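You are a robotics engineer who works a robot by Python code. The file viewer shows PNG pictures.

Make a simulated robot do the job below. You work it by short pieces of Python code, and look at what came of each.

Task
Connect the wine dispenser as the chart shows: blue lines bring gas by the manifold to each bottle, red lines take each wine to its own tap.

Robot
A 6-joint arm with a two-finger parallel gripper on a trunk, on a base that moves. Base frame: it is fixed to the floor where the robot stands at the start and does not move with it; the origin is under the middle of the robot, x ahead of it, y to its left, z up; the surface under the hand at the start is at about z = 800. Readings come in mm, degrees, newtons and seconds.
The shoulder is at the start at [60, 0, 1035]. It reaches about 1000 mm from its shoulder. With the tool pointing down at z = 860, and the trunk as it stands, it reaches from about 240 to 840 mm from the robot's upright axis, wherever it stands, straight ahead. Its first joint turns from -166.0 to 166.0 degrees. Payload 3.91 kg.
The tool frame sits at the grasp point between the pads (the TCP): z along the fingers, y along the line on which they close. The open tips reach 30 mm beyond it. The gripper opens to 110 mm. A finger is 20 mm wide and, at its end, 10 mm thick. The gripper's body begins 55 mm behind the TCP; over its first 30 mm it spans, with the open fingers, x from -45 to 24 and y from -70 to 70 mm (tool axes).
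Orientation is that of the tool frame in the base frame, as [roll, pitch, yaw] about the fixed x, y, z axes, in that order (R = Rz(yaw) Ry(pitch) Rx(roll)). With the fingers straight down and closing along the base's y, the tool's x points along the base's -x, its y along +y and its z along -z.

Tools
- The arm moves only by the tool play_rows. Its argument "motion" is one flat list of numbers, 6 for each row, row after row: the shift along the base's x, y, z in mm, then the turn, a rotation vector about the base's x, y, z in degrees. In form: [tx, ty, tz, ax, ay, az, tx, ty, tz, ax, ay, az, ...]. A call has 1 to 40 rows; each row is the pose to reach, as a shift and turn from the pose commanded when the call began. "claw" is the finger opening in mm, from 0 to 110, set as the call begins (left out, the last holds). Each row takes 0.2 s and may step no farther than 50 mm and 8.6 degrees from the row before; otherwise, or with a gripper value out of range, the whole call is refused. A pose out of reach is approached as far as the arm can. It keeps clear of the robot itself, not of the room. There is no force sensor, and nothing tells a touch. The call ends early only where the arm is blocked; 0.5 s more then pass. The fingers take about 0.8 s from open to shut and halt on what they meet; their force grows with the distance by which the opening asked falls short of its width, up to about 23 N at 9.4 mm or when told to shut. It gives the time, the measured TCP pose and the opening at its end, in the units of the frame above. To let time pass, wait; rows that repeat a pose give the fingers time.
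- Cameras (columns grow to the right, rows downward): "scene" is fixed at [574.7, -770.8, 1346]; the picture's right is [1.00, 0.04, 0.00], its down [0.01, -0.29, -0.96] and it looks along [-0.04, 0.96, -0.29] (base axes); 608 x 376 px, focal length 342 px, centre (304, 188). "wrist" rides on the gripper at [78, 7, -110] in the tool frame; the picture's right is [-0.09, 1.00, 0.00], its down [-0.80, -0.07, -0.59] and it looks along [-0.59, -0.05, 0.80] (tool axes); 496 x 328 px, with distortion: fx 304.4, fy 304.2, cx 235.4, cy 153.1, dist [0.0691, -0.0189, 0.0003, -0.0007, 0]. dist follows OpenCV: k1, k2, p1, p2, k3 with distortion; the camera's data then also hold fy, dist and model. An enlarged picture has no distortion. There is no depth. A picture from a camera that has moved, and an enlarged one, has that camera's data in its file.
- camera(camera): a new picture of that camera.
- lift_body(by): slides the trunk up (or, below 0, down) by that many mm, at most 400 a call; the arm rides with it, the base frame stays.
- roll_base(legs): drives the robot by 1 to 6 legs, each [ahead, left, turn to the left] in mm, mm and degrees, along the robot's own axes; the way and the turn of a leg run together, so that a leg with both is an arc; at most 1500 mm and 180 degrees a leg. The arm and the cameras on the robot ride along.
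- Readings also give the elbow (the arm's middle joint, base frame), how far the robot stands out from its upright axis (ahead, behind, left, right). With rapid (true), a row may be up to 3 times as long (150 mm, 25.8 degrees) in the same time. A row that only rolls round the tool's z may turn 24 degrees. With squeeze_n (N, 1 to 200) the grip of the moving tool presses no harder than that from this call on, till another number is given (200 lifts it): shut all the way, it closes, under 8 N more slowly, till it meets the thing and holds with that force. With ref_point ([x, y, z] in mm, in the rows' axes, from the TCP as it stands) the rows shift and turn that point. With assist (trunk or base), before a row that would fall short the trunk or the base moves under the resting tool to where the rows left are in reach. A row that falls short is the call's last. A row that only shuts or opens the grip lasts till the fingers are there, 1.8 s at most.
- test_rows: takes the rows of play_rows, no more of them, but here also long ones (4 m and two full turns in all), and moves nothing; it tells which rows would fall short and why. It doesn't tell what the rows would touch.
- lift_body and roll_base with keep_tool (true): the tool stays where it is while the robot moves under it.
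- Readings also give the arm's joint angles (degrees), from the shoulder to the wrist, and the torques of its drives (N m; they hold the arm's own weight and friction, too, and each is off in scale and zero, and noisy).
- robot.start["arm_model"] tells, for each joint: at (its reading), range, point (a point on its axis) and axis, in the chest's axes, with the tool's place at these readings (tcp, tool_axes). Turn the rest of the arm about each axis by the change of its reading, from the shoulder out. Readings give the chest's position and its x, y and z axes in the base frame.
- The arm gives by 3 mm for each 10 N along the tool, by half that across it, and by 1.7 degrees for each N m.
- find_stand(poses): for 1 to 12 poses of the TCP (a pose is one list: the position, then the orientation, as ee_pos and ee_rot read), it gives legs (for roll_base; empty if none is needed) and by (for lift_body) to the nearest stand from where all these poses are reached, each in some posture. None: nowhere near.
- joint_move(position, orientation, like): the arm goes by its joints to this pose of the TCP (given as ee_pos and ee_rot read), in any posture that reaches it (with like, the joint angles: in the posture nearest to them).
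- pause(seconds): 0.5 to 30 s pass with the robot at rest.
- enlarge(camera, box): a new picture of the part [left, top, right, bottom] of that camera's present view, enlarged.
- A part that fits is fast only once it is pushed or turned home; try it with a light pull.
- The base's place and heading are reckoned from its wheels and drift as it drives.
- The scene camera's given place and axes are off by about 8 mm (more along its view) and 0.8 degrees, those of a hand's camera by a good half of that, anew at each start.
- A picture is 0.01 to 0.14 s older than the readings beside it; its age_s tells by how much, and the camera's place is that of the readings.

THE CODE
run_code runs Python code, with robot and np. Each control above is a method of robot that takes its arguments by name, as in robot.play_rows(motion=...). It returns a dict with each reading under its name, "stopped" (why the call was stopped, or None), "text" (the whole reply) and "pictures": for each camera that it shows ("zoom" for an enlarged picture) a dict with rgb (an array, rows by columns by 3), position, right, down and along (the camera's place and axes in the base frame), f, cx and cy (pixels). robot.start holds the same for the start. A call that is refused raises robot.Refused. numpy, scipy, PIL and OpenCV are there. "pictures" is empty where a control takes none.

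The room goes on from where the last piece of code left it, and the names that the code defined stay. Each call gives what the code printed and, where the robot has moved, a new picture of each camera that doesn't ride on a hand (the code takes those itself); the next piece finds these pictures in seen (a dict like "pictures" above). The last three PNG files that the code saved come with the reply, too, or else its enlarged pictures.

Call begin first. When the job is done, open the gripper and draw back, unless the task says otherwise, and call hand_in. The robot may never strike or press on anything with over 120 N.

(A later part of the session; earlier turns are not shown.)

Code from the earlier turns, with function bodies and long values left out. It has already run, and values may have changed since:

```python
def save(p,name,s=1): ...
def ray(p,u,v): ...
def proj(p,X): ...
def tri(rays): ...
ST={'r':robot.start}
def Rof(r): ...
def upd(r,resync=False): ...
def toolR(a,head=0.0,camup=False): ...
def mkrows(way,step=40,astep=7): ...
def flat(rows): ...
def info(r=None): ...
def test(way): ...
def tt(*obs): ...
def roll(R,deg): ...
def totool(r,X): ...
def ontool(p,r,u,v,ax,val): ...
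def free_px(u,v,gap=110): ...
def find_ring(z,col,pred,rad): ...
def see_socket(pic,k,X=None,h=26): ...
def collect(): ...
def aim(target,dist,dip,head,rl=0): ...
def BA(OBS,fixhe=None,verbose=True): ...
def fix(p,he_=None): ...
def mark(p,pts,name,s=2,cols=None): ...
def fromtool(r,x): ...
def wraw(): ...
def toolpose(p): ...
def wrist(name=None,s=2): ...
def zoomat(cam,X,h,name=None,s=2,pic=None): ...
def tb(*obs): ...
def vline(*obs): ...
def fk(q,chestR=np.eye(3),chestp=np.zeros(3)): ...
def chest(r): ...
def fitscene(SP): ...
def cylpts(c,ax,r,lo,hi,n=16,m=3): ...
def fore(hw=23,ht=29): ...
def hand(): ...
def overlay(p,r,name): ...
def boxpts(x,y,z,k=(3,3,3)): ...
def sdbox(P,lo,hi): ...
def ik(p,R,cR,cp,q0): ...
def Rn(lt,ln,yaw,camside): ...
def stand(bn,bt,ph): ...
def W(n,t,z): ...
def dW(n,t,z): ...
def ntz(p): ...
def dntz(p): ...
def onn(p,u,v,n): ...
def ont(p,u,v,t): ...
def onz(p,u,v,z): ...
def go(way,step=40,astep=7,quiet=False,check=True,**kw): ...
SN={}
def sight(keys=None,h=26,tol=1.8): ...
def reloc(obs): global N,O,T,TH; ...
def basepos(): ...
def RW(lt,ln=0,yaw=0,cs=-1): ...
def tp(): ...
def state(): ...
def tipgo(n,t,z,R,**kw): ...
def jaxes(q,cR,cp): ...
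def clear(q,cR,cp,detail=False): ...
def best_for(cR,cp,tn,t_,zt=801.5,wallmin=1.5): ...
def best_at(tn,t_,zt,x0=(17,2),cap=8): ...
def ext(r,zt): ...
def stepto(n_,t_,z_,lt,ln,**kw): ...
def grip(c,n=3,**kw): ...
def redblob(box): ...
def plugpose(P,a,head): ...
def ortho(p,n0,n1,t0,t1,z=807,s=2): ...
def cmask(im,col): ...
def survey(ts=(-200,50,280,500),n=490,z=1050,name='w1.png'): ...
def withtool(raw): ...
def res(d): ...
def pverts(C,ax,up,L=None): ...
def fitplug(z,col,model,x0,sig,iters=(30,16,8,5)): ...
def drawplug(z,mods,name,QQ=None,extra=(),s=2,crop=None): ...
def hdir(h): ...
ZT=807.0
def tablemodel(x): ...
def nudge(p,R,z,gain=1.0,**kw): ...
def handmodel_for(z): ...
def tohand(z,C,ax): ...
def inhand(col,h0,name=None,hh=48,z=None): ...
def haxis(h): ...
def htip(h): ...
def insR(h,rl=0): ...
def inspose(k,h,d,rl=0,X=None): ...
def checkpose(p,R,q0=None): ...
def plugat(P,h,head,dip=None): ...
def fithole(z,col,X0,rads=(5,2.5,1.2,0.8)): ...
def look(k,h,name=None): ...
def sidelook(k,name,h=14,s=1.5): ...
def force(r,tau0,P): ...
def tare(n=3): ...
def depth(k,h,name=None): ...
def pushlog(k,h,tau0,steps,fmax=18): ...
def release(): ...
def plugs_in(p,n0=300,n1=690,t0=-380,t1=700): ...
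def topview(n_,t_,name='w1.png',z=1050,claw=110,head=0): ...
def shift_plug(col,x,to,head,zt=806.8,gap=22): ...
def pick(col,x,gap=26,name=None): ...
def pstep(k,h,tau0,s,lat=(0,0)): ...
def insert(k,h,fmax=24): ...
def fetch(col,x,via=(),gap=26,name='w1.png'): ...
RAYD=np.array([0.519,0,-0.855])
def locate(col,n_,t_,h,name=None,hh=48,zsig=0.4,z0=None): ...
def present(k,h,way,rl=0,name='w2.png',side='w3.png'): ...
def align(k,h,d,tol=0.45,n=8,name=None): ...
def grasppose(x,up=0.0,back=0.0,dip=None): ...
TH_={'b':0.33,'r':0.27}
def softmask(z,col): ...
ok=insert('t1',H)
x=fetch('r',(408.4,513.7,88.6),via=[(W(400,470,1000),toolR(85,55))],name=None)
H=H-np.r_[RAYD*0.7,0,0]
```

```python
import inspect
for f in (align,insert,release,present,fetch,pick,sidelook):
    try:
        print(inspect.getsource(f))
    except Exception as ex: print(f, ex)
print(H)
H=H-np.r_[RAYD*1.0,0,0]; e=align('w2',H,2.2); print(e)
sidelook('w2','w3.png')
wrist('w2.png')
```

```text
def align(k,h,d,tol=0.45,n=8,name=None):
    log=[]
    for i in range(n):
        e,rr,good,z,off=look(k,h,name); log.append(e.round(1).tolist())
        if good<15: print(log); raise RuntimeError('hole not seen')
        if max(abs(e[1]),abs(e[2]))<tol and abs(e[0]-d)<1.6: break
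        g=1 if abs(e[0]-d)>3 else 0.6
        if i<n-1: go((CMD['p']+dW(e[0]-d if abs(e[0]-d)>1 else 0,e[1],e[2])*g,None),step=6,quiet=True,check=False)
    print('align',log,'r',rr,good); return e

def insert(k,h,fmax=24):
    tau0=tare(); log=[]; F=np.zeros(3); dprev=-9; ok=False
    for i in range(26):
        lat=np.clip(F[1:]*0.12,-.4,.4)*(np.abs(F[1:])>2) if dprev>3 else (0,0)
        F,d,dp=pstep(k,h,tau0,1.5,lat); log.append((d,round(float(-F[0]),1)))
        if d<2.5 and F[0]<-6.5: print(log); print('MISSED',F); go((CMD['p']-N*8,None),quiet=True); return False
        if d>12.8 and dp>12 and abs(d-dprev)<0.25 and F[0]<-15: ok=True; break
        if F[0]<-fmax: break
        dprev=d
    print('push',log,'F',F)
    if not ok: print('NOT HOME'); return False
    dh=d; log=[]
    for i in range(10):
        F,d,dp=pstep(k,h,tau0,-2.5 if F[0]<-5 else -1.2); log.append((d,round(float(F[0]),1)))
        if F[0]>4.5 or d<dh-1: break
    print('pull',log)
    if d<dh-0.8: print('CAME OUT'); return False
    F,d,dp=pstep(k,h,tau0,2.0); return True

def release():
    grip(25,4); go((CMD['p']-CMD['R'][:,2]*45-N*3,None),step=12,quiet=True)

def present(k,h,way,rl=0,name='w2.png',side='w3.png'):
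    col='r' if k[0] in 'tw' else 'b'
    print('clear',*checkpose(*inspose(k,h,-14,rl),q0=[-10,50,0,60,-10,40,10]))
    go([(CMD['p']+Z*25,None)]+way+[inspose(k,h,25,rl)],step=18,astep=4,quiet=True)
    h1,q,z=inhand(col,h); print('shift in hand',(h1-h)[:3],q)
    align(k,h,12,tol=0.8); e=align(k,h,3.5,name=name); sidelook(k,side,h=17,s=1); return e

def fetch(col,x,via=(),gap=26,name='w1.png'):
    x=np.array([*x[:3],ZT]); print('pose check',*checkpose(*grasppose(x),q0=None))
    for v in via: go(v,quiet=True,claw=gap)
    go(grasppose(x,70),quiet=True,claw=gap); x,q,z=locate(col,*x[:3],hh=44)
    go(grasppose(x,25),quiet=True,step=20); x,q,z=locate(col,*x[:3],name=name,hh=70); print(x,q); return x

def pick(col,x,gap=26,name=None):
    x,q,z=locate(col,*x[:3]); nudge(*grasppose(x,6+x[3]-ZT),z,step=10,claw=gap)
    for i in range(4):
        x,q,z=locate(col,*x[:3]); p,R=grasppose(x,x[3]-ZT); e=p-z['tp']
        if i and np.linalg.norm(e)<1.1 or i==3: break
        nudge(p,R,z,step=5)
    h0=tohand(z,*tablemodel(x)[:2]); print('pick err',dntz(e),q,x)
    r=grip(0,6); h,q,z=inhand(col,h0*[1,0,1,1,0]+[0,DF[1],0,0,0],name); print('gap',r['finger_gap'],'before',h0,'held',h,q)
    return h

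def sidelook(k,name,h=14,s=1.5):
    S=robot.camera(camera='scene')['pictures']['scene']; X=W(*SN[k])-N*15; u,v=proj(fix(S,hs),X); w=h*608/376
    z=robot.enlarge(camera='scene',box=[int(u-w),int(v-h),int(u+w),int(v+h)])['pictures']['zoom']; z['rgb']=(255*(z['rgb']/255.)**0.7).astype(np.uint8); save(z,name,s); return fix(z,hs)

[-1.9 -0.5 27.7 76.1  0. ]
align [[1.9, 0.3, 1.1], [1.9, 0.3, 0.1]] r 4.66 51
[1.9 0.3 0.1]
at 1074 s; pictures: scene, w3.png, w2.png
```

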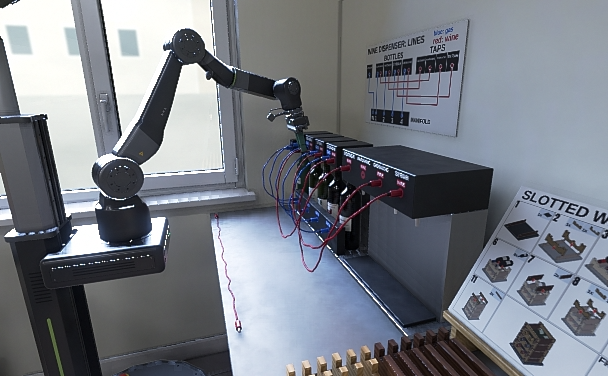

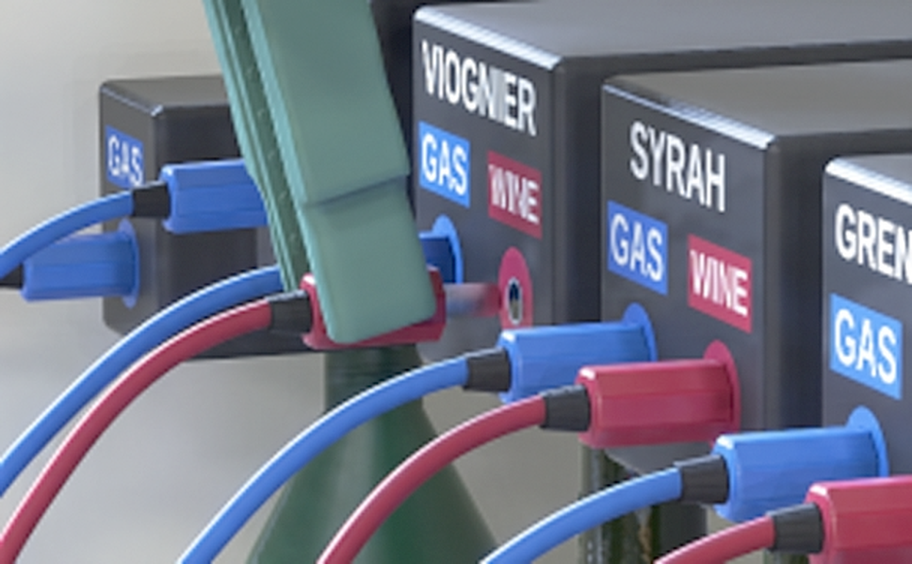

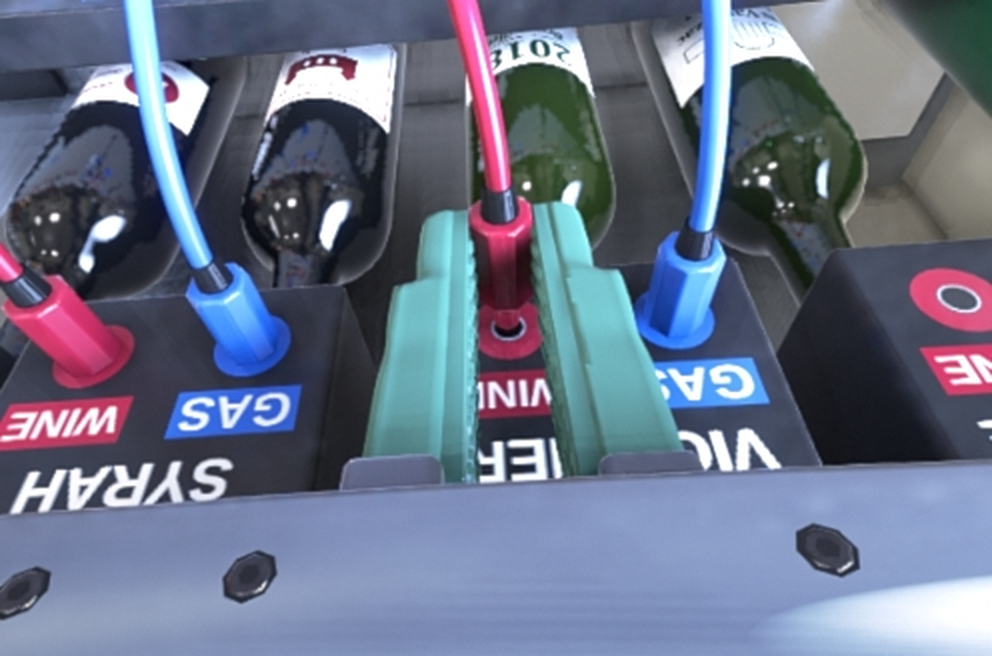

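```python
ok=insert('w2',H); print(ok)
if ok:
    release(); go([(W(490,310,1230),toolR(76,0))])
sidelook('w2','w3.png',h=22,s=1)
wrist('w2.png')
```

```text
push [(0.4, -0.0), (2.5, 0.1), (3.5, -0.1), (3.7, 1.5), (4.6, 2.9), (5.1, 3.7), (7.3, 3.3), (8.0, 3.9), (8.0, 5.3), (9.1, 8.9), (9.5, 10.2), (10.1, 12.1), (12.9, 10.3), (14.3, 10.5), (14.3, 14.2), (14.3, 15.9)] F [-15.9   0.1  -1.8]
pull [(14.3, -11.1), (14.4, -4.6), (14.4, -5.2), (14.5, 4.5), (14.6, 8.6)]
True
t 1089.1 ntz [ 486.3  310.8 1228.8] rot [-179.7, 14.1, -160.4] gap 24.6 q [-28.2, 14.7, 0.0, 88.4, -7.6, 64.7, 30.8] stop None
  err [-3.7  0.8 -1.2] [-0.3 -0.1 -0.2]
at 1089 s; pictures: scene, w3.png, w2.png
```

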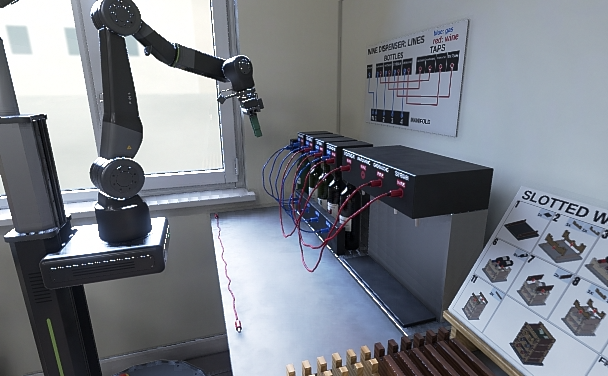

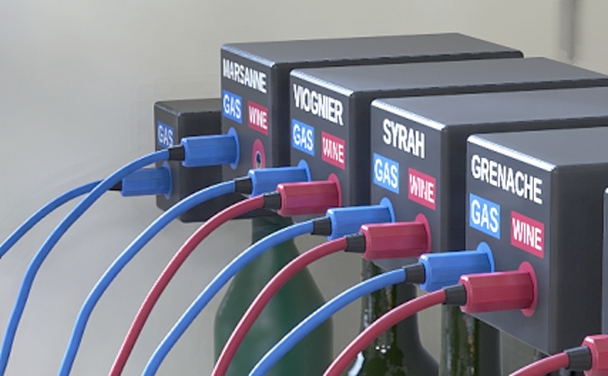

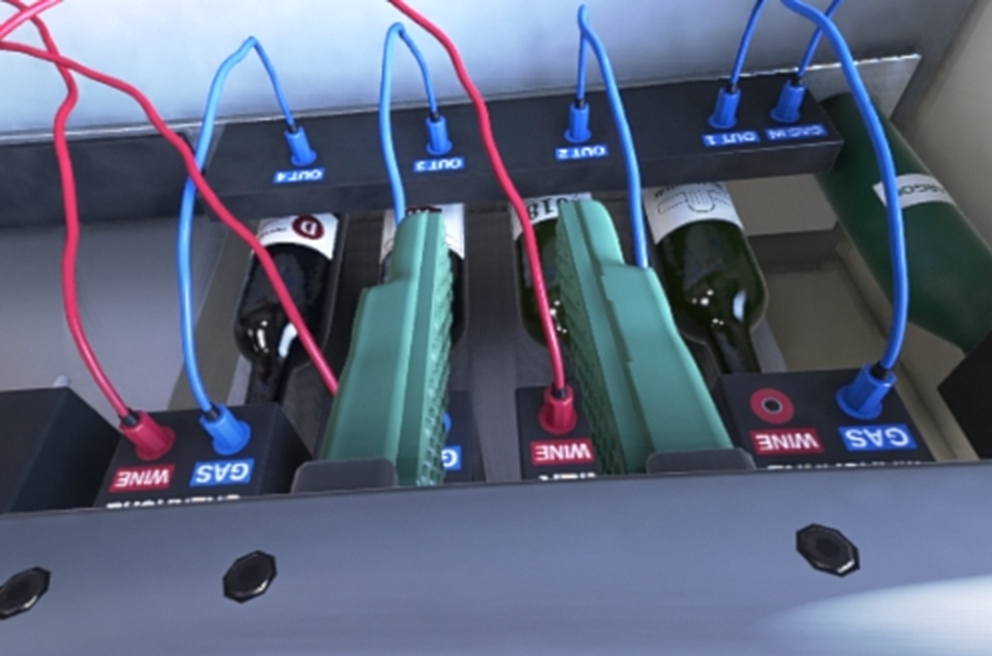

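```python
print(SN, ZT, TH_)
zoomat.__doc__
z=robot.enlarge(camera='scene',box=[190,280,330,366])['pictures']['zoom']; save(z,'w3.png',1)
```

```text
{'g1': array([ 698. ,  494.3, 1135.5]), 'w1': array([ 698. ,  450.3, 1135.5]), 'o1': array([698. , 494.3, 875. ]), 't1': array([ 698. ,  -12.7, 1135.5]), 'g2': array([ 698. ,  379.3, 1135.5]), 'w2': array([ 698. ,  335.3, 1135.5]), 'o2': array([698. , 379.3, 875. ]), 't2': array([ 698. , -102.7, 1135.5]), 'g3': array([ 698. ,  264.3, 1135.5]), 'w3': array([ 698. ,  220.3, 1135.5]), 'o3': array([698. , 264.3, 875. ]), 't3': array([ 698. , -192.7, 1135.5]), 'g4': array([ 698. ,  149.3, 1135.5]), 'w4': array([ 698. ,  105.3, 1135.5]), 'o4': array([698. , 149.3, 875. ]), 't4': array([ 698. , -282.7, 1135.5]), 'in': array([698., 542., 875.]), 'ar': array([ 698. ,  622. , 1100.5])} 807.0 {'b': 0.33, 'r': 0.27}
at 1089 s; pictures: w3.png
```

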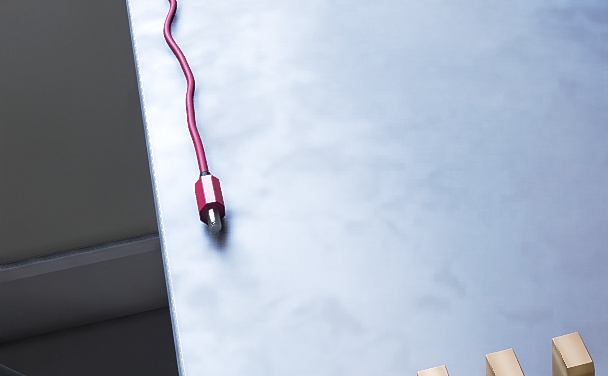

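```python
go([(W(430,100,1200),toolR(90,0))],quiet=True)
pl=topview(380,-150)
wrist('w2.png')
print(checkpose(*grasppose(np.array([337,-185,-90,ZT]))))
```

```text
[('r', 337.2, -181.8, -89.5)]
(array([ 48.,  59.,   0., 111., -96.,   9., 138.]), np.float64(0.0), [(205.9, ('grip', 'slats')), (226.1, ('hand', 'slats')), (303.3, ('fore', 'slats'))])
at 1094 s; pictures: scene, w1.png, w2.png
```

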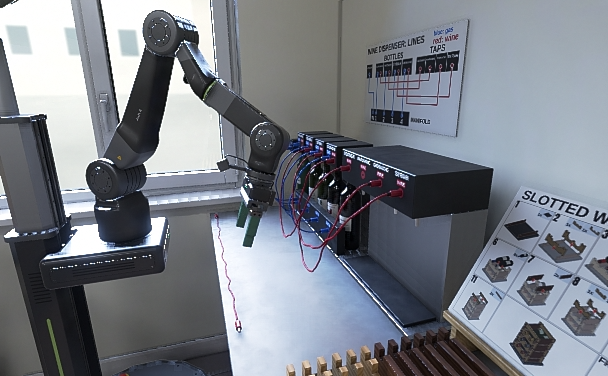

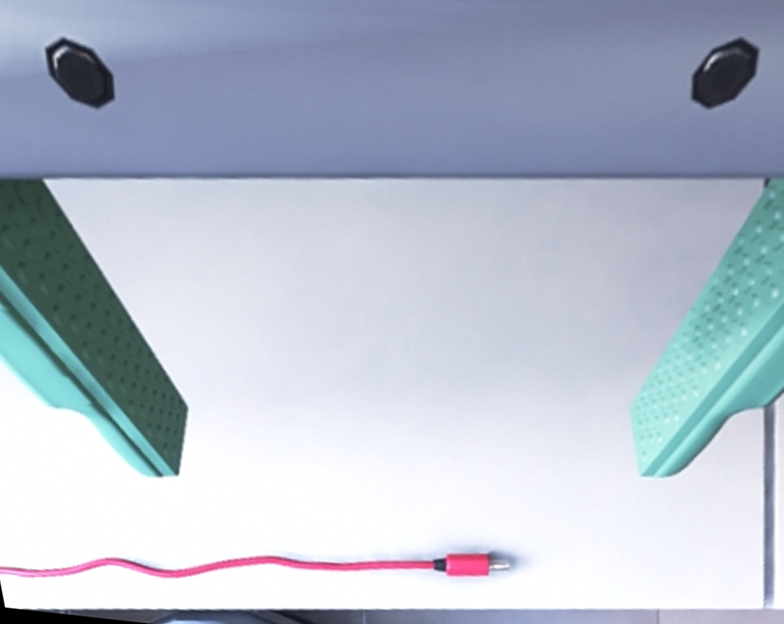

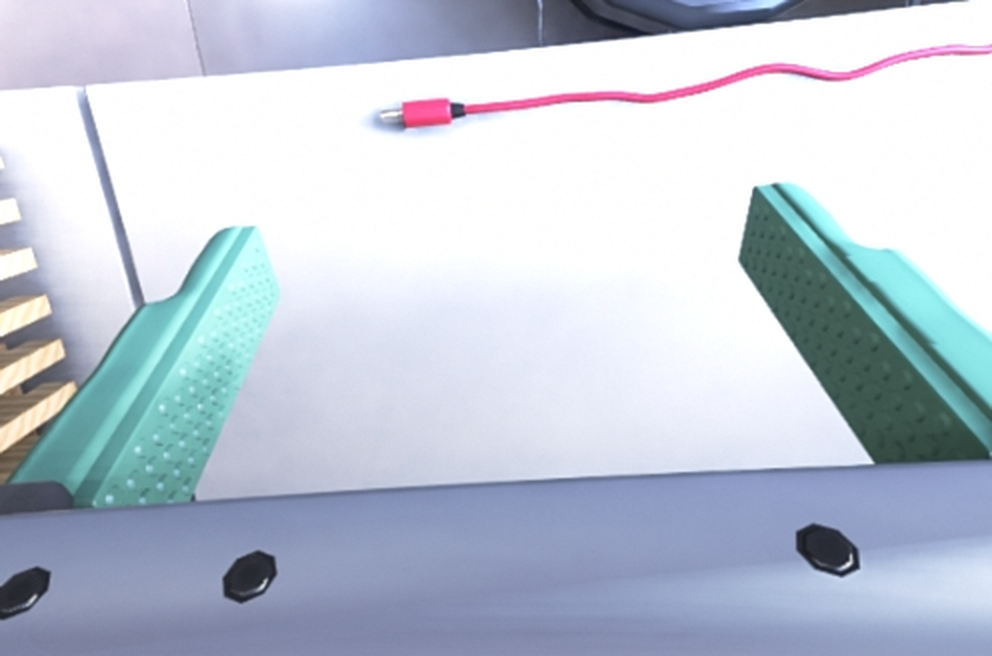

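```python
print(ST['r']['joint angles'])
x0=np.array([337.2,-181.8,-89.5,ZT])
for q0 in ([-60,50,0,90,0,40,-40],[-60,50,0,90,0,40,40]):
    print(checkpose(*grasppose(x0),q0=q0))
test([(W(370,-170,1000),toolR(90,-55)),grasppose(x0,70),grasppose(x0,0)])
save(np.zeros((8,8,3),np.uint8),'w1.png',1)
```

```text
[32.6, 38.9, 0.0, 86.9, -10.3, 69.9, -27.9]
(array([  48.,   59.,    0.,  112.,  -99.,    9., -220.]), np.float64(0.0), [(209.0, ('grip', 'slats')), (229.2, ('hand', 'slats')), (304.2, ('grip', 'plate'))])
(array([ 48.,  59.,   0., 112., -99.,   9., 140.]), np.float64(0.0), [(209.0, ('grip', 'slats')), (229.2, ('hand', 'slats')), (304.2, ('grip', 'plate'))])
every row is in reach
at 1094 s; pictures: scene, w1.png
```

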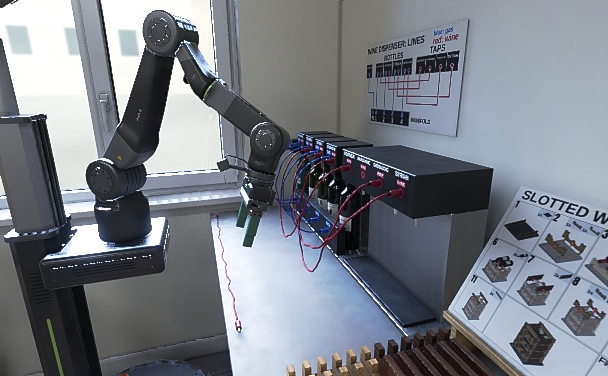

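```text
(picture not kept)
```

```python
def jpath(way,step=30,astep=8):
    q=ST['r']['joint angles']
    for i,(p,R) in enumerate(mkrows(way,step,astep)):
        q,e,c=checkpose(p,R,q0=list(q)); print(ntz(p).round(0),q,e,c[0])
Hn=np.array([-1.9,-0.5,27.7,76.1,0])
jpath([(W(370,-170,1000),toolR(90,-55)),grasppose(x0,70),grasppose(x0,0),grasppose(x0,25),plugat((380,-170,930),Hn,-70),plugat((440,-130,1110),Hn,-35),plugat((565,-103,1150),Hn,-5),inspose('t2',Hn,25)])
save(np.zeros((8,8,3),np.uint8),'w1.png',1)
```

```text
[ 379. -152. 1044.] [ 34.  40.   0.  86.  -9.  68. -22.] 0.0 (198.0, ('fore', 'tower'))
[ 377. -155. 1038.] [ 35.  40.   0.  87.  -7.  66. -17.] 0.0 (204.4, ('fore', 'tower'))
[ 376. -158. 1031.] [ 36.  40.   0.  88.  -6.  63. -12.] 0.0 (211.2, ('fore', 'tower'))
[ 375. -160. 1025.] [36. 40.  0. 89. -4. 61. -6.] 0.0 (218.3, ('fore', 'tower'))
[ 374. -162. 1019.] [37. 39.  0. 90. -3. 58. -1.] 0.0 (225.6, ('fore', 'tower'))
[ 372. -165. 1012.] [38. 39.  0. 91. -2. 54.  4.] 0.0 (231.2, ('grip', 'slats'))
[ 371. -168. 1006.] [39. 39.  0. 92. -1. 51. 10.] 0.0 (228.7, ('grip', 'slats'))
[ 370. -170. 1000.] [39. 39.  0. 93. -0. 47. 16.] 0.0 (227.0, ('grip', 'slats'))
[ 364. -171.  981.] [39. 41.  0. 96. -3. 41. 25.] 0.0 (223.3, ('grip', 'slats'))
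[ 357. -172.  961.] [ 39.  42.   0. 100.  -7.  34.  35.] 0.0 (217.3, ('grip', 'slats'))
[ 351. -173.  942.] [ 39.  44.   0. 103. -13.  27.  48.] 0.0 (213.2, ('grip', 'slats'))
[ 344. -174.  922.] [ 39.  46.   0. 106. -24.  21.  65.] 0.0 (211.2, ('grip', 'slats'))
[ 338. -175.  903.] [ 40.  49.   0. 111. -45.  15.  92.] 0.0 (211.4, ('grip', 'slats'))
[ 338. -175.  879.] [ 42.  52.   0. 112. -60.  12. 106.] 0.0 (209.2, ('grip', 'slats'))
[ 338. -175.  856.] [ 45.  56.   0. 112. -81.  10. 124.] 0.0 (209.0, ('grip', 'slats'))
[ 338. -175.  833.] [ 48.  59.   0. 112. -99.   9. 140.] 0.0 (209.0, ('grip', 'slats'))
[ 338. -175.  858.] [ 45.  56.   0. 112. -79.  10. 123.] 0.0 (209.0, ('grip', 'slats'))
[ 348. -171.  882.] [ 41.  52.   0. 111. -57.  12. 100.] 0.0 (211.2, ('grip', 'slats'))
[ 358. -168.  907.] [ 38.  49.   0. 109. -40.  15.  80.] 0.0 (216.0, ('grip', 'slats'))
[ 368. -165.  932.] [ 36.  45.   0. 107. -29.  18.  65.] 0.0 (223.7, ('grip', 'slats'))
[ 378. -162.  956.] [ 35.  42.   0. 106. -22.  22.  54.] 0.0 (234.1, ('grip', 'slats'))
[ 386. -157.  982.] [ 34.  39.   0. 104. -17.  26.  45.] 0.0 (242.1, ('grip', 'slats'))
[ 393. -151. 1008.] [ 33.  36.   0. 103. -13.  30.  37.] 0.0 (249.7, ('grip', 'tower'))
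[ 401. -146. 1034.] [ 33.  33.   0. 101. -10.  34.  30.] 0.0 (243.1, ('grip', 'tower'))
[ 409. -141. 1059.] [32. 30.  0. 99. -7. 38. 23.] 0.0 (237.4, ('grip', 'tower'))
[ 417. -135. 1085.] [31. 28.  0. 97. -5. 42. 17.] 0.0 (232.2, ('grip', 'tower'))
[ 425. -130. 1111.] [31. 26.  0. 94. -3. 46. 11.] 0.0 (227.3, ('grip', 'tower'))
[ 433. -125. 1136.] [30. 24.  0. 92. -2. 50.  6.] 0.0 (223.0, ('grip', 'tower'))
[ 458. -120. 1144.] [29. 25.  0. 88. -0. 53.  1.] 0.0 (203.5, ('grip', 'tower'))
[ 483. -116. 1152.] [27. 27.  0. 84.  1. 55. -5.] 0.0 (181.8, ('grip', 'tower'))
[ 507. -111. 1160.] [ 26.  29.   0.  80.   2.  58. -10.] 0.0 (160.0, ('grip', 'tower'))
[ 532. -106. 1168.] [ 25.  31.   0.  75.   4.  61. -15.] 0.0 (139.8, ('grip', 'tower'))
[ 557. -102. 1176.] [ 24.  33.   0.  70.   5.  64. -21.] 0.0 (121.7, ('grip', 'tower'))
[ 584. -102. 1172.] [ 23.  36.   0.  66.   5.  65. -21.] 0.0 (96.1, ('grip', 'tower'))
[ 611. -102. 1167.] [ 22.  39.   0.  61.   5.  66. -22.] 0.0 (71.8, ('grip', 'tower'))
[ 638. -102. 1162.] [ 21.  43.   0.  56.   5.  68. -23.] 0.0 (49.0, ('grip', 'tower'))
at 1094 s; pictures: w1.png
```

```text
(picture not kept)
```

```python
x=fetch('r',(337.2,-181.8,-89.5),via=[(W(370,-170,1000),toolR(90,-55))],gap=26,name='w1.png')
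info(ST['r']); wrist('w2.png')
```

```text
pose check [ 48.  59.   0. 112. -99.   9. 140.] 0.0 [(209.0, ('grip', 'slats')), (229.2, ('hand', 'slats')), (304.2, ('grip', 'plate'))]
[ 337.6 -181.1  -90.2  807.5] (70, 0.05, 806.5)
t 1098.4 ntz [ 331.9 -170.3  857.6] rot [-179.8, 13.9, 109.9] gap 25.8 q [45.6, 55.3, 0.0, 113.5, -83.4, 9.8, 126.7] stop None
at 1098 s; pictures: scene, w1.png, w2.png
```

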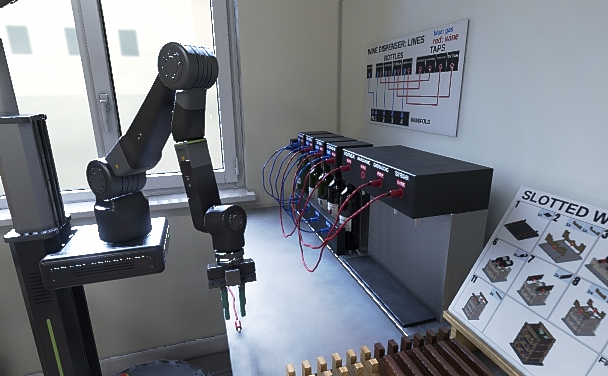

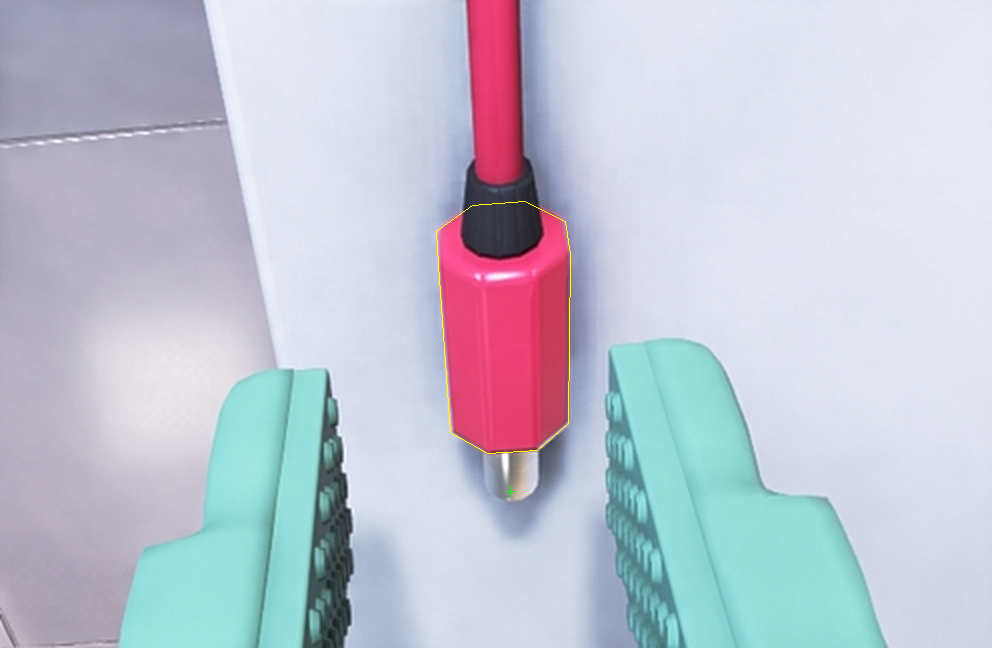

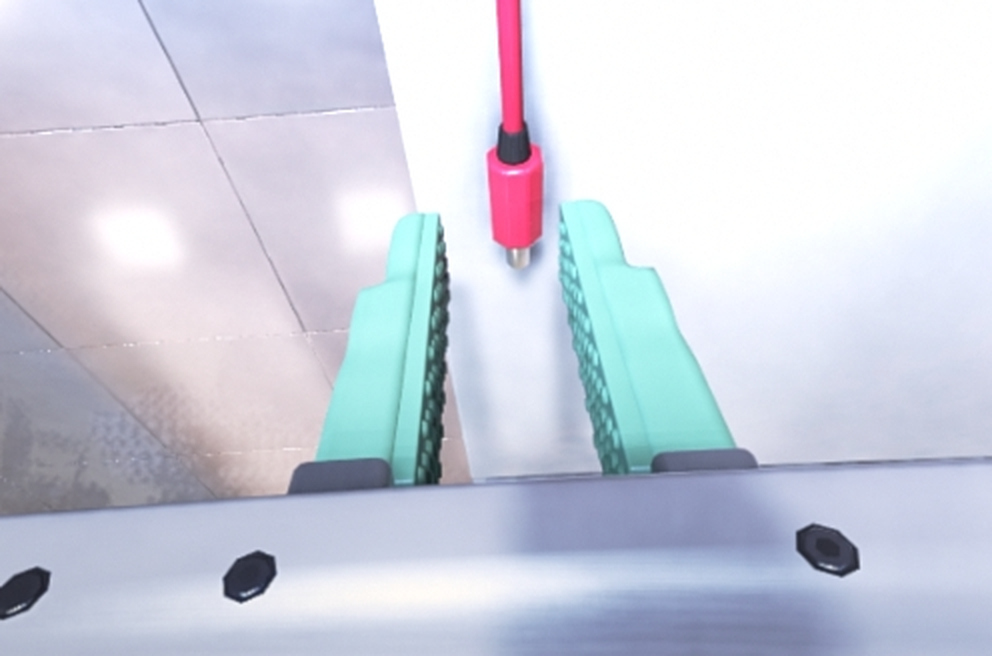

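```python
H=pick('r',x,name='w1.png'); H=H-np.r_[RAYD*0.7,0,0]
e=present('t2',H,[plugat((400,-180,920),H,-80),plugat((470,-170,1110),H,-55),plugat((565,-115,1150),H,-10)])
```

```text
pick err [-0.1  0.8 -0.1] (111, 0.05, 805.9) [ 336.  -179.9  -90.2  807.5]
gap 12.8 before [-0.2 -0.5 26.5 76.4  0.2] held [-0.9 -0.6 26.1 76.4  0. ] (112, 0.13)
clear [ 20.  48.   0.  47.   5.  72. -21.] 0.0 [(9.0, ('grip', 'tower')), (81.3, ('grip', 'towerb')), (82.2, ('hand', 'tower'))]
shift in hand [-0.2  0.3 -0.1] (78, 0.07)
align [[27.1, -2.3, -1.5], [13.2, -0.8, 2.1], [12.1, -0.1, 0.8], [12.1, -0.1, 0.7]] r 4.63 72
align [[12.1, -0.1, 0.7], [4.0, 0.1, -0.8], [4.2, -0.5, -0.4], [4.9, 0.3, -1.5], [3.8, 0.0, 0.4]] r 4.63 53
at 1114 s; pictures: scene, w1.png, w2.png, w3.png
```

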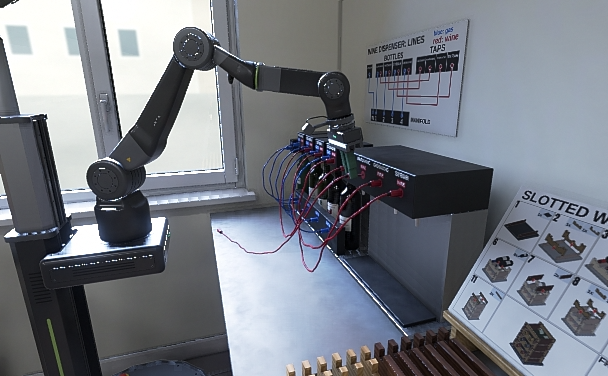

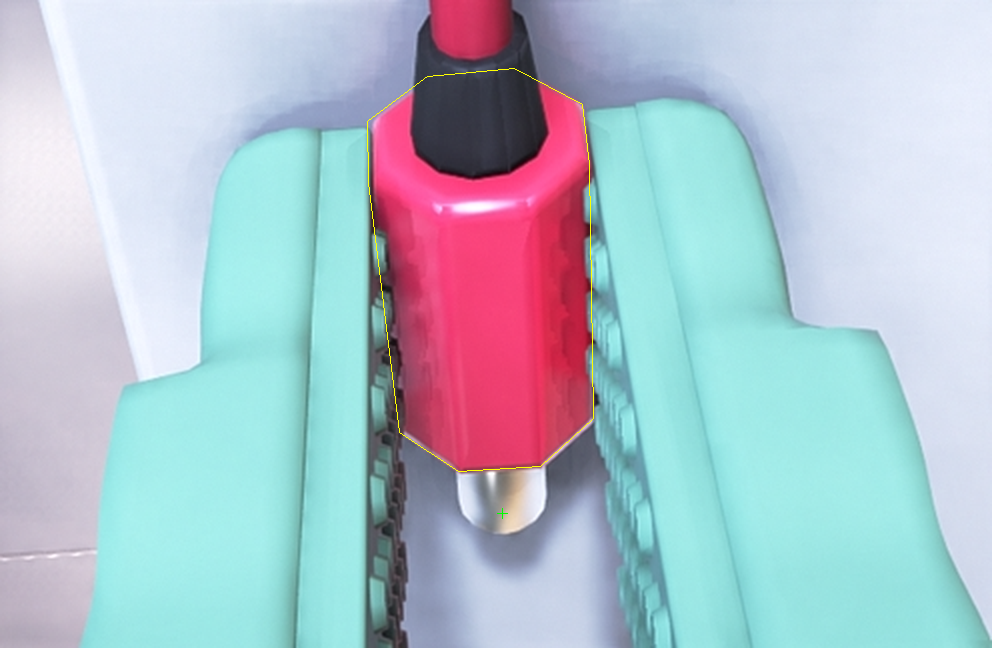

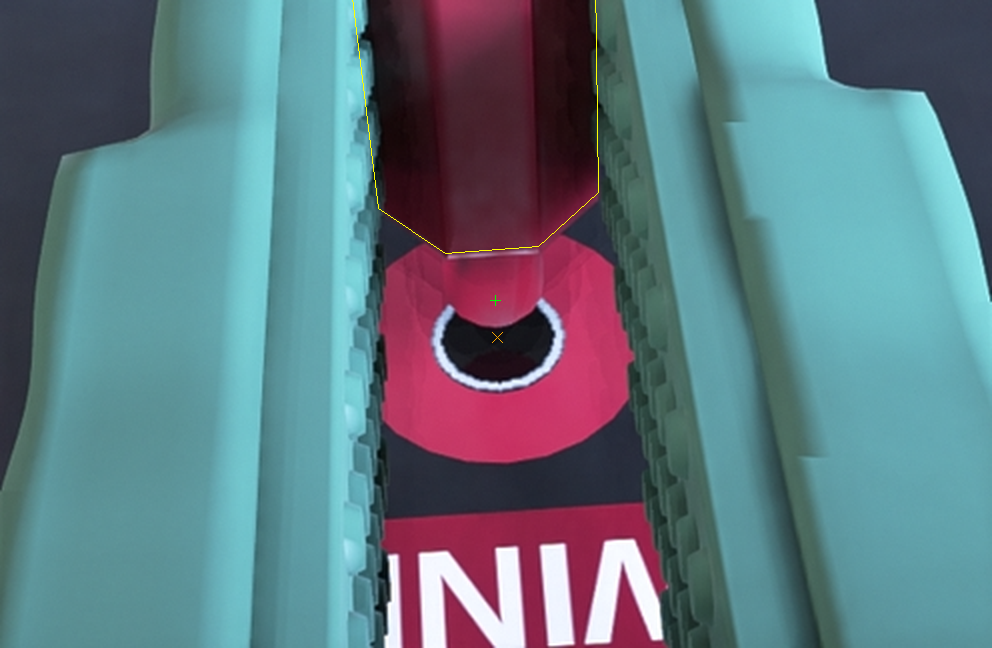

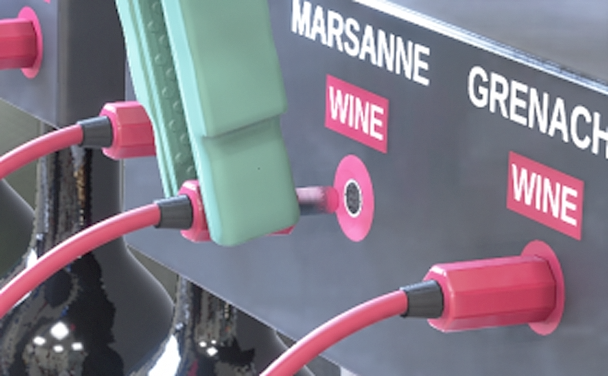

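```python
ok=insert('t2',H); print(ok)
if ok:
    release(); go([(W(560,-100,1230),toolR(76,0)),(W(430,100,1220),toolR(90,0))])
sidelook('t2','w3.png',h=26,s=1)
if ok:
    pl=topview(400,380); wrist('w2.png')
```

```text
push [(-3.5, 0.5), (-2.8, -0.2), (-0.7, 0.1), (0.4, 1.0), (3.0, 1.6), (4.1, 1.9), (4.6, 3.6), (7.8, 4.8), (8.0, 5.7), (8.6, 7.3), (9.1, 9.4), (9.9, 12.6), (13.2, 10.4), (13.9, 10.7), (14.1, 12.5), (14.1, 17.9)] F [-17.9   1.2   0.7]
pull [(14.2, -10.7), (14.2, -6.0), (14.3, 2.7), (14.3, 3.3), (14.3, 10.1)]
True
t 1131.0 ntz [ 426.9  103.1 1221.1] rot [-179.9, -0.1, -160.3] gap 25.0 q [1.4, 11.6, 0.0, 91.0, -0.1, 77.5, -1.6] stop None
  err [-3.1  3.1  1.1] [-0.1  0.1  0. ]
[('r', 338.5, 426.8, 109.8)]
at 1134 s; pictures: scene, w3.png, w1.png, w2.png
```

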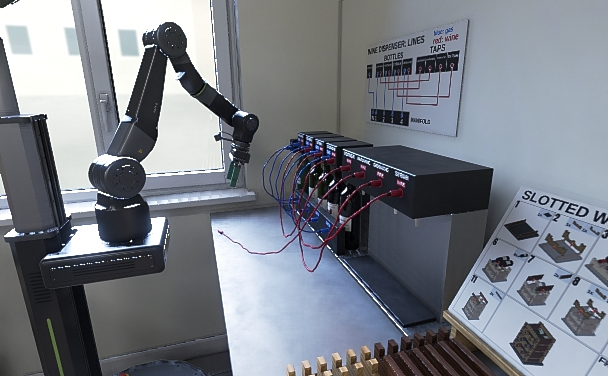

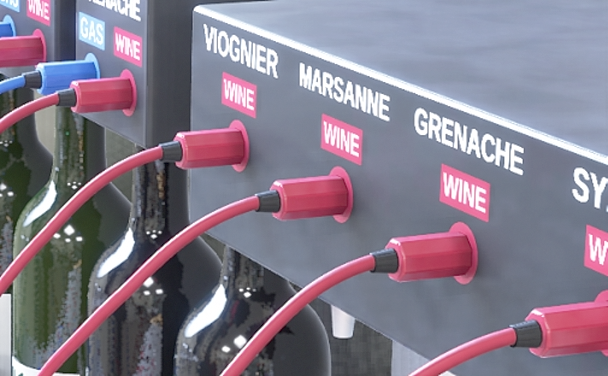

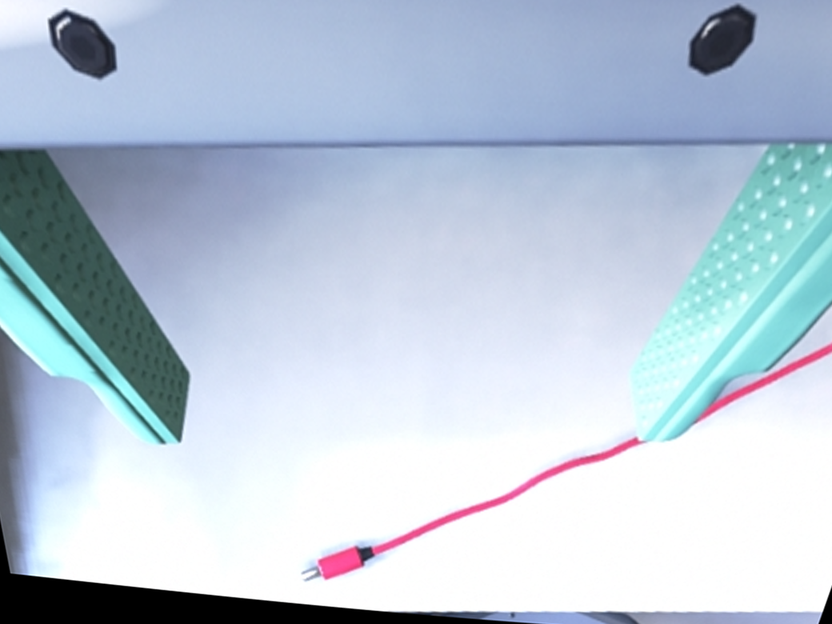

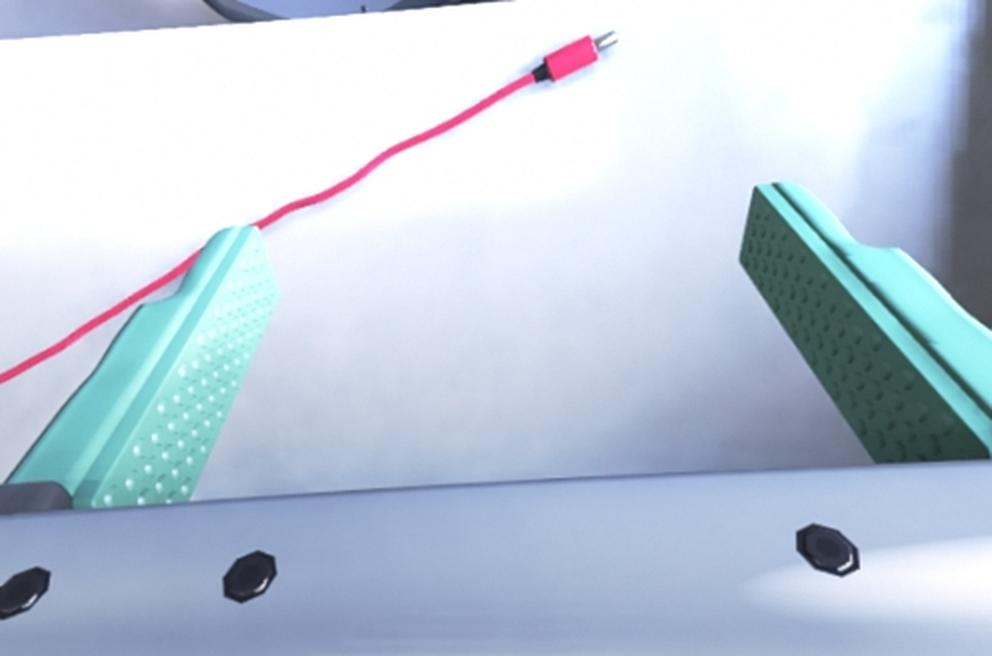

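```python
x0=np.array([338.5,426.8,109.8,ZT])
way=[(W(380,410,1000),toolR(90,60)),grasppose(x0,70),grasppose(x0,0),grasppose(x0,25),plugat((390,420,930),Hn,85),plugat((460,430,1110),Hn,45),plugat((565,450,1150),Hn,5),inspose('w1',Hn,25)]
jpath(way)
test(way[:3])
save(np.zeros((8,8,3),np.uint8),'w1.png',1)
```

```text
[ 397.  384. 1044.] [-36.  34.   0.  93.   9.  67.  23.] 0.0 (200.4, ('hand', 'heads'))
[ 395.  387. 1038.] [-37.  34.   0.  95.   7.  64.  18.] 0.0 (209.3, ('hand', 'heads'))
[ 392.  391. 1031.] [-39.  34.   0.  96.   6.  60.  12.] 0.0 (218.7, ('hand', 'heads'))
[ 390.  395. 1025.] [-40.  34.   0.  98.   5.  57.   7.] 0.0 (228.4, ('hand', 'heads'))
[ 388.  399. 1019.] [-41.  34.   0. 100.   3.  53.   1.] 0.0 (238.4, ('hand', 'heads'))
[ 385.  402. 1012.] [-42.  34.   0. 101.   2.  49.  -4.] 0.0 (247.2, ('grip', 'heads'))
[ 382.  406. 1006.] [-43.  34.   0. 103.   1.  45. -10.] 0.0 (251.0, ('grip', 'heads'))
[ 380.  410. 1000.] [-44.  34.   0. 105.  -0.  41. -16.] 0.0 (255.6, ('grip', 'heads'))
[374. 411. 986.] [-44.  35.   0. 106.   2.  37. -25.] 0.0 (257.1, ('grip', 'sill'))
[369. 413. 972.] [-44.  36.   0. 107.   5.  34. -34.] 0.0 (253.5, ('grip', 'sill'))
[363. 414. 958.] [-44.  38.   0. 108.   9.  31. -45.] 0.0 (250.9, ('grip', 'sill'))
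[357. 416. 944.] [-44.  39.   0. 109.  14.  28. -57.] 0.0 (246.4, ('grip', 'sill'))
[352. 417. 930.] [-43.  41.   0. 109.  20.  27. -70.] 0.0 (239.6, ('grip', 'sill'))
[346. 418. 917.] [-42.  43.   0. 108.  26.  26. -84.] 0.0 (233.4, ('grip', 'sill'))
[341. 420. 903.] [-41.  45.   0. 108.  32.  25. -97.] 0.0 (228.4, ('grip', 'sill'))
[341. 420. 879.] [ -41.   49.    0.  107.   35.   23. -101.] 0.0 (220.8, ('grip', 'sill'))
[341. 420. 856.] [ -40.   53.    0.  106.   39.   21. -106.] 0.0 (215.4, ('grip', 'sill'))
[341. 420. 833.] [ -40.   56.    0.  104.   43.   19. -111.] 0.0 (212.5, ('grip', 'sill'))
[341. 420. 858.] [ -40.   52.    0.  106.   39.   21. -106.] 0.0 (215.7, ('grip', 'sill'))
[353. 418. 882.] [-40.  49.   0. 106.  35.  22. -96.] 0.0 (224.3, ('grip', 'sill'))
[365. 416. 907.] [-39.  45.   0. 107.  30.  24. -86.] 0.0 (235.6, ('grip', 'sill'))
[377. 414. 932.] [-39.  42.   0. 106.  26.  26. -76.] 0.0 (248.6, ('grip', 'sill'))
[389. 412. 956.] [-38.  38.   0. 106.  22.  28. -66.] 0.0 (254.7, ('grip', 'heads'))
[398. 413. 982.] [-38.  35.   0. 105.  18.  30. -56.] 0.0 (243.5, ('grip', 'heads'))
[ 407.  415. 1008.] [-38.  32.   0. 104.  15.  33. -47.] 0.0 (234.0, ('grip', 'heads'))
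[ 417.  417. 1034.] [-38.  30.   0. 103.  12.  36. -38.] 0.0 (224.0, ('grip', 'heads'))
[ 426.  419. 1059.] [-38.  27.   0. 101.   9.  39. -30.] 0.0 (216.1, ('grip', 'heads'))
[ 435.  421. 1085.] [-39.  25.   0.  99.   6.  43. -22.] 0.0 (208.8, ('grip', 'heads'))
[ 444.  423. 1111.] [-39.  24.   0.  96.   4.  47. -15.] 0.0 (202.1, ('grip', 'heads'))
[ 454.  424. 1136.] [-39.  22.   0.  93.   2.  50.  -7.] 0.0 (196.1, ('grip', 'heads'))
[ 474.  429. 1144.] [-38.  24.   0.  90.  -0.  52.   2.] 0.0 (181.1, ('grip', 'heads'))
[ 495.  435. 1152.] [-38.  26.   0.  86.  -3.  54.  10.] 0.0 (167.4, ('grip', 'heads'))
[ 515.  440. 1160.] [-38.  28.   0.  82.  -5.  57.  19.] 0.0 (150.8, ('grip', 'heads'))
[ 536.  445. 1168.] [-38.  30.   0.  78.  -7.  59.  27.] 0.0 (134.3, ('grip', 'heads'))
[ 556.  450. 1176.] [-37.  33.   0.  73.  -8.  63.  35.] 0.0 (120.0, ('grip', 'heads'))
[ 584.  450. 1172.] [-36.  36.   0.  69.  -8.  64.  35.] 0.0 (94.1, ('grip', 'heads'))
[ 611.  450. 1167.] [-34.  39.   0.  64.  -8.  65.  35.] 0.0 (69.2, ('grip', 'heads'))
[ 638.  451. 1162.] [-33.  43.   0.  59.  -8.  67.  35.] 0.0 (47.1, ('grip', 'heads'))
every row is in reach
at 1134 s; pictures: scene, w1.png
```

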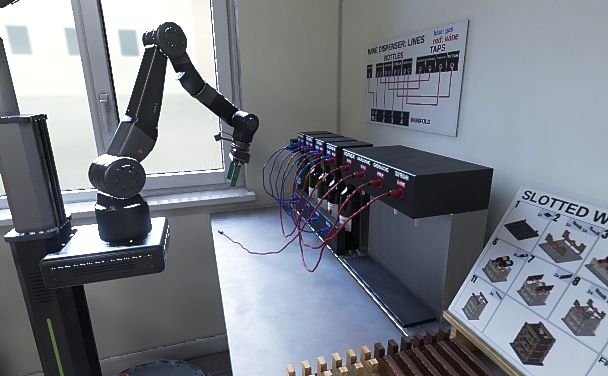

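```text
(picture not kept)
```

```python
x=fetch('r',(338.5,426.8,109.8),via=[(W(380,410,1000),toolR(90,60))],gap=26,name='w1.png')
info(ST['r'])
```

```text
pose check [ -40.   56.    0.  104.   43.   19. -111.] 0.0 [(212.5, ('grip', 'sill')), (240.9, ('hand', 'sill')), (244.5, ('fore', 'sill'))]
[340.1 426.8 110.2 807.5] (67, 0.02, 804.2)
t 1139.0 ntz [335.3 422.7 855.8] rot [-179.7, 13.9, -50.0] gap 25.6 q [-41.3, 52.4, 0.0, 106.4, 39.8, 20.3, -106.4] stop None
at 1139 s; pictures: scene, w1.png
```

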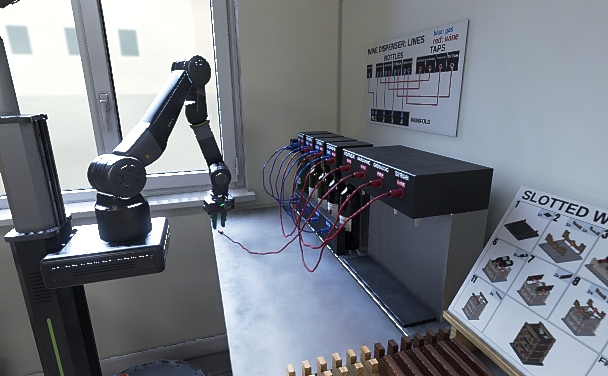

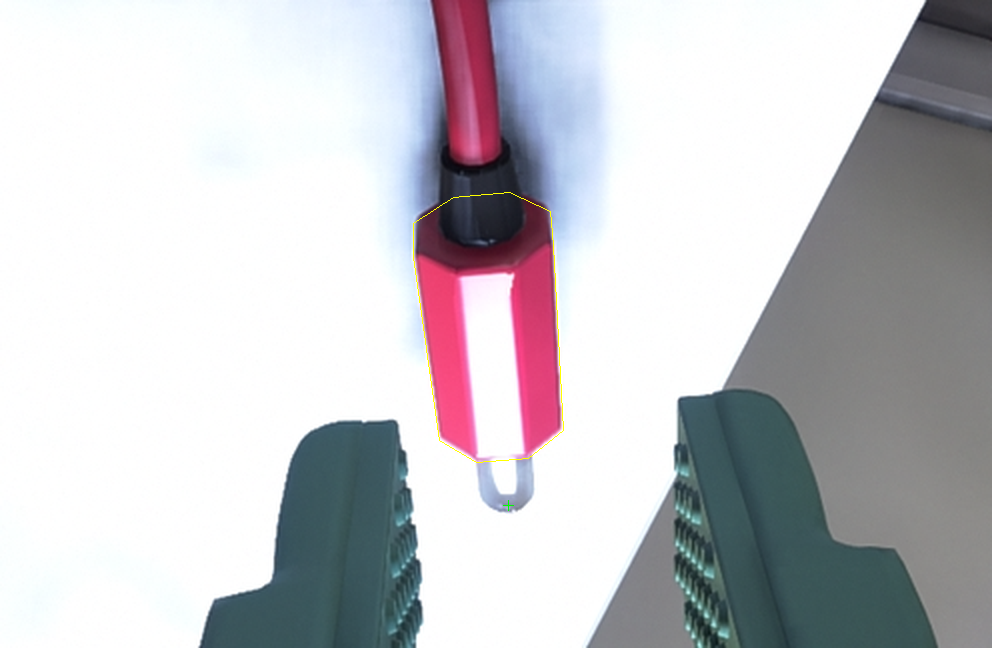

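```python
H=pick('r',x,name='w1.png'); H=H-np.r_[RAYD*0.7,0,0]
e=present('w1',H,[plugat((390,420,930),H,85),plugat((460,430,1110),H,45),plugat((565,445,1150),H,5)])
```

```text
pick err [-0.3 -1.7  0.5] (107, 0.03, 804.7) [340.2 426.4 110.2 807.5]
gap 13.0 before [ 0.4  0.5 25.7 76.2 -0. ] held [ 0.1 -0.4 25.6 76.2  0. ] (112, 0.14)
clear [-31.  48.   0.  50.  -7.  71.  33.] 0.0 [(8.0, ('grip', 'heads')), (77.8, ('hand', 'heads')), (113.0, ('grip', 'bottles'))]
shift in hand [ 0.1 -0.1  0.1] (82, 0.12)
align [[29.8, -5.3, 0.9], [10.8, 1.5, -0.6], [10.9, 1.0, -0.5], [12.0, -0.1, -0.0]] r 4.67 72
align [[12.0, -0.1, -0.0], [3.5, 0.5, -0.6], [3.6, 0.5, -0.6], [3.8, 0.1, 0.3]] r 4.7 55
at 1155 s; pictures: scene, w1.png, w2.png, w3.png
```

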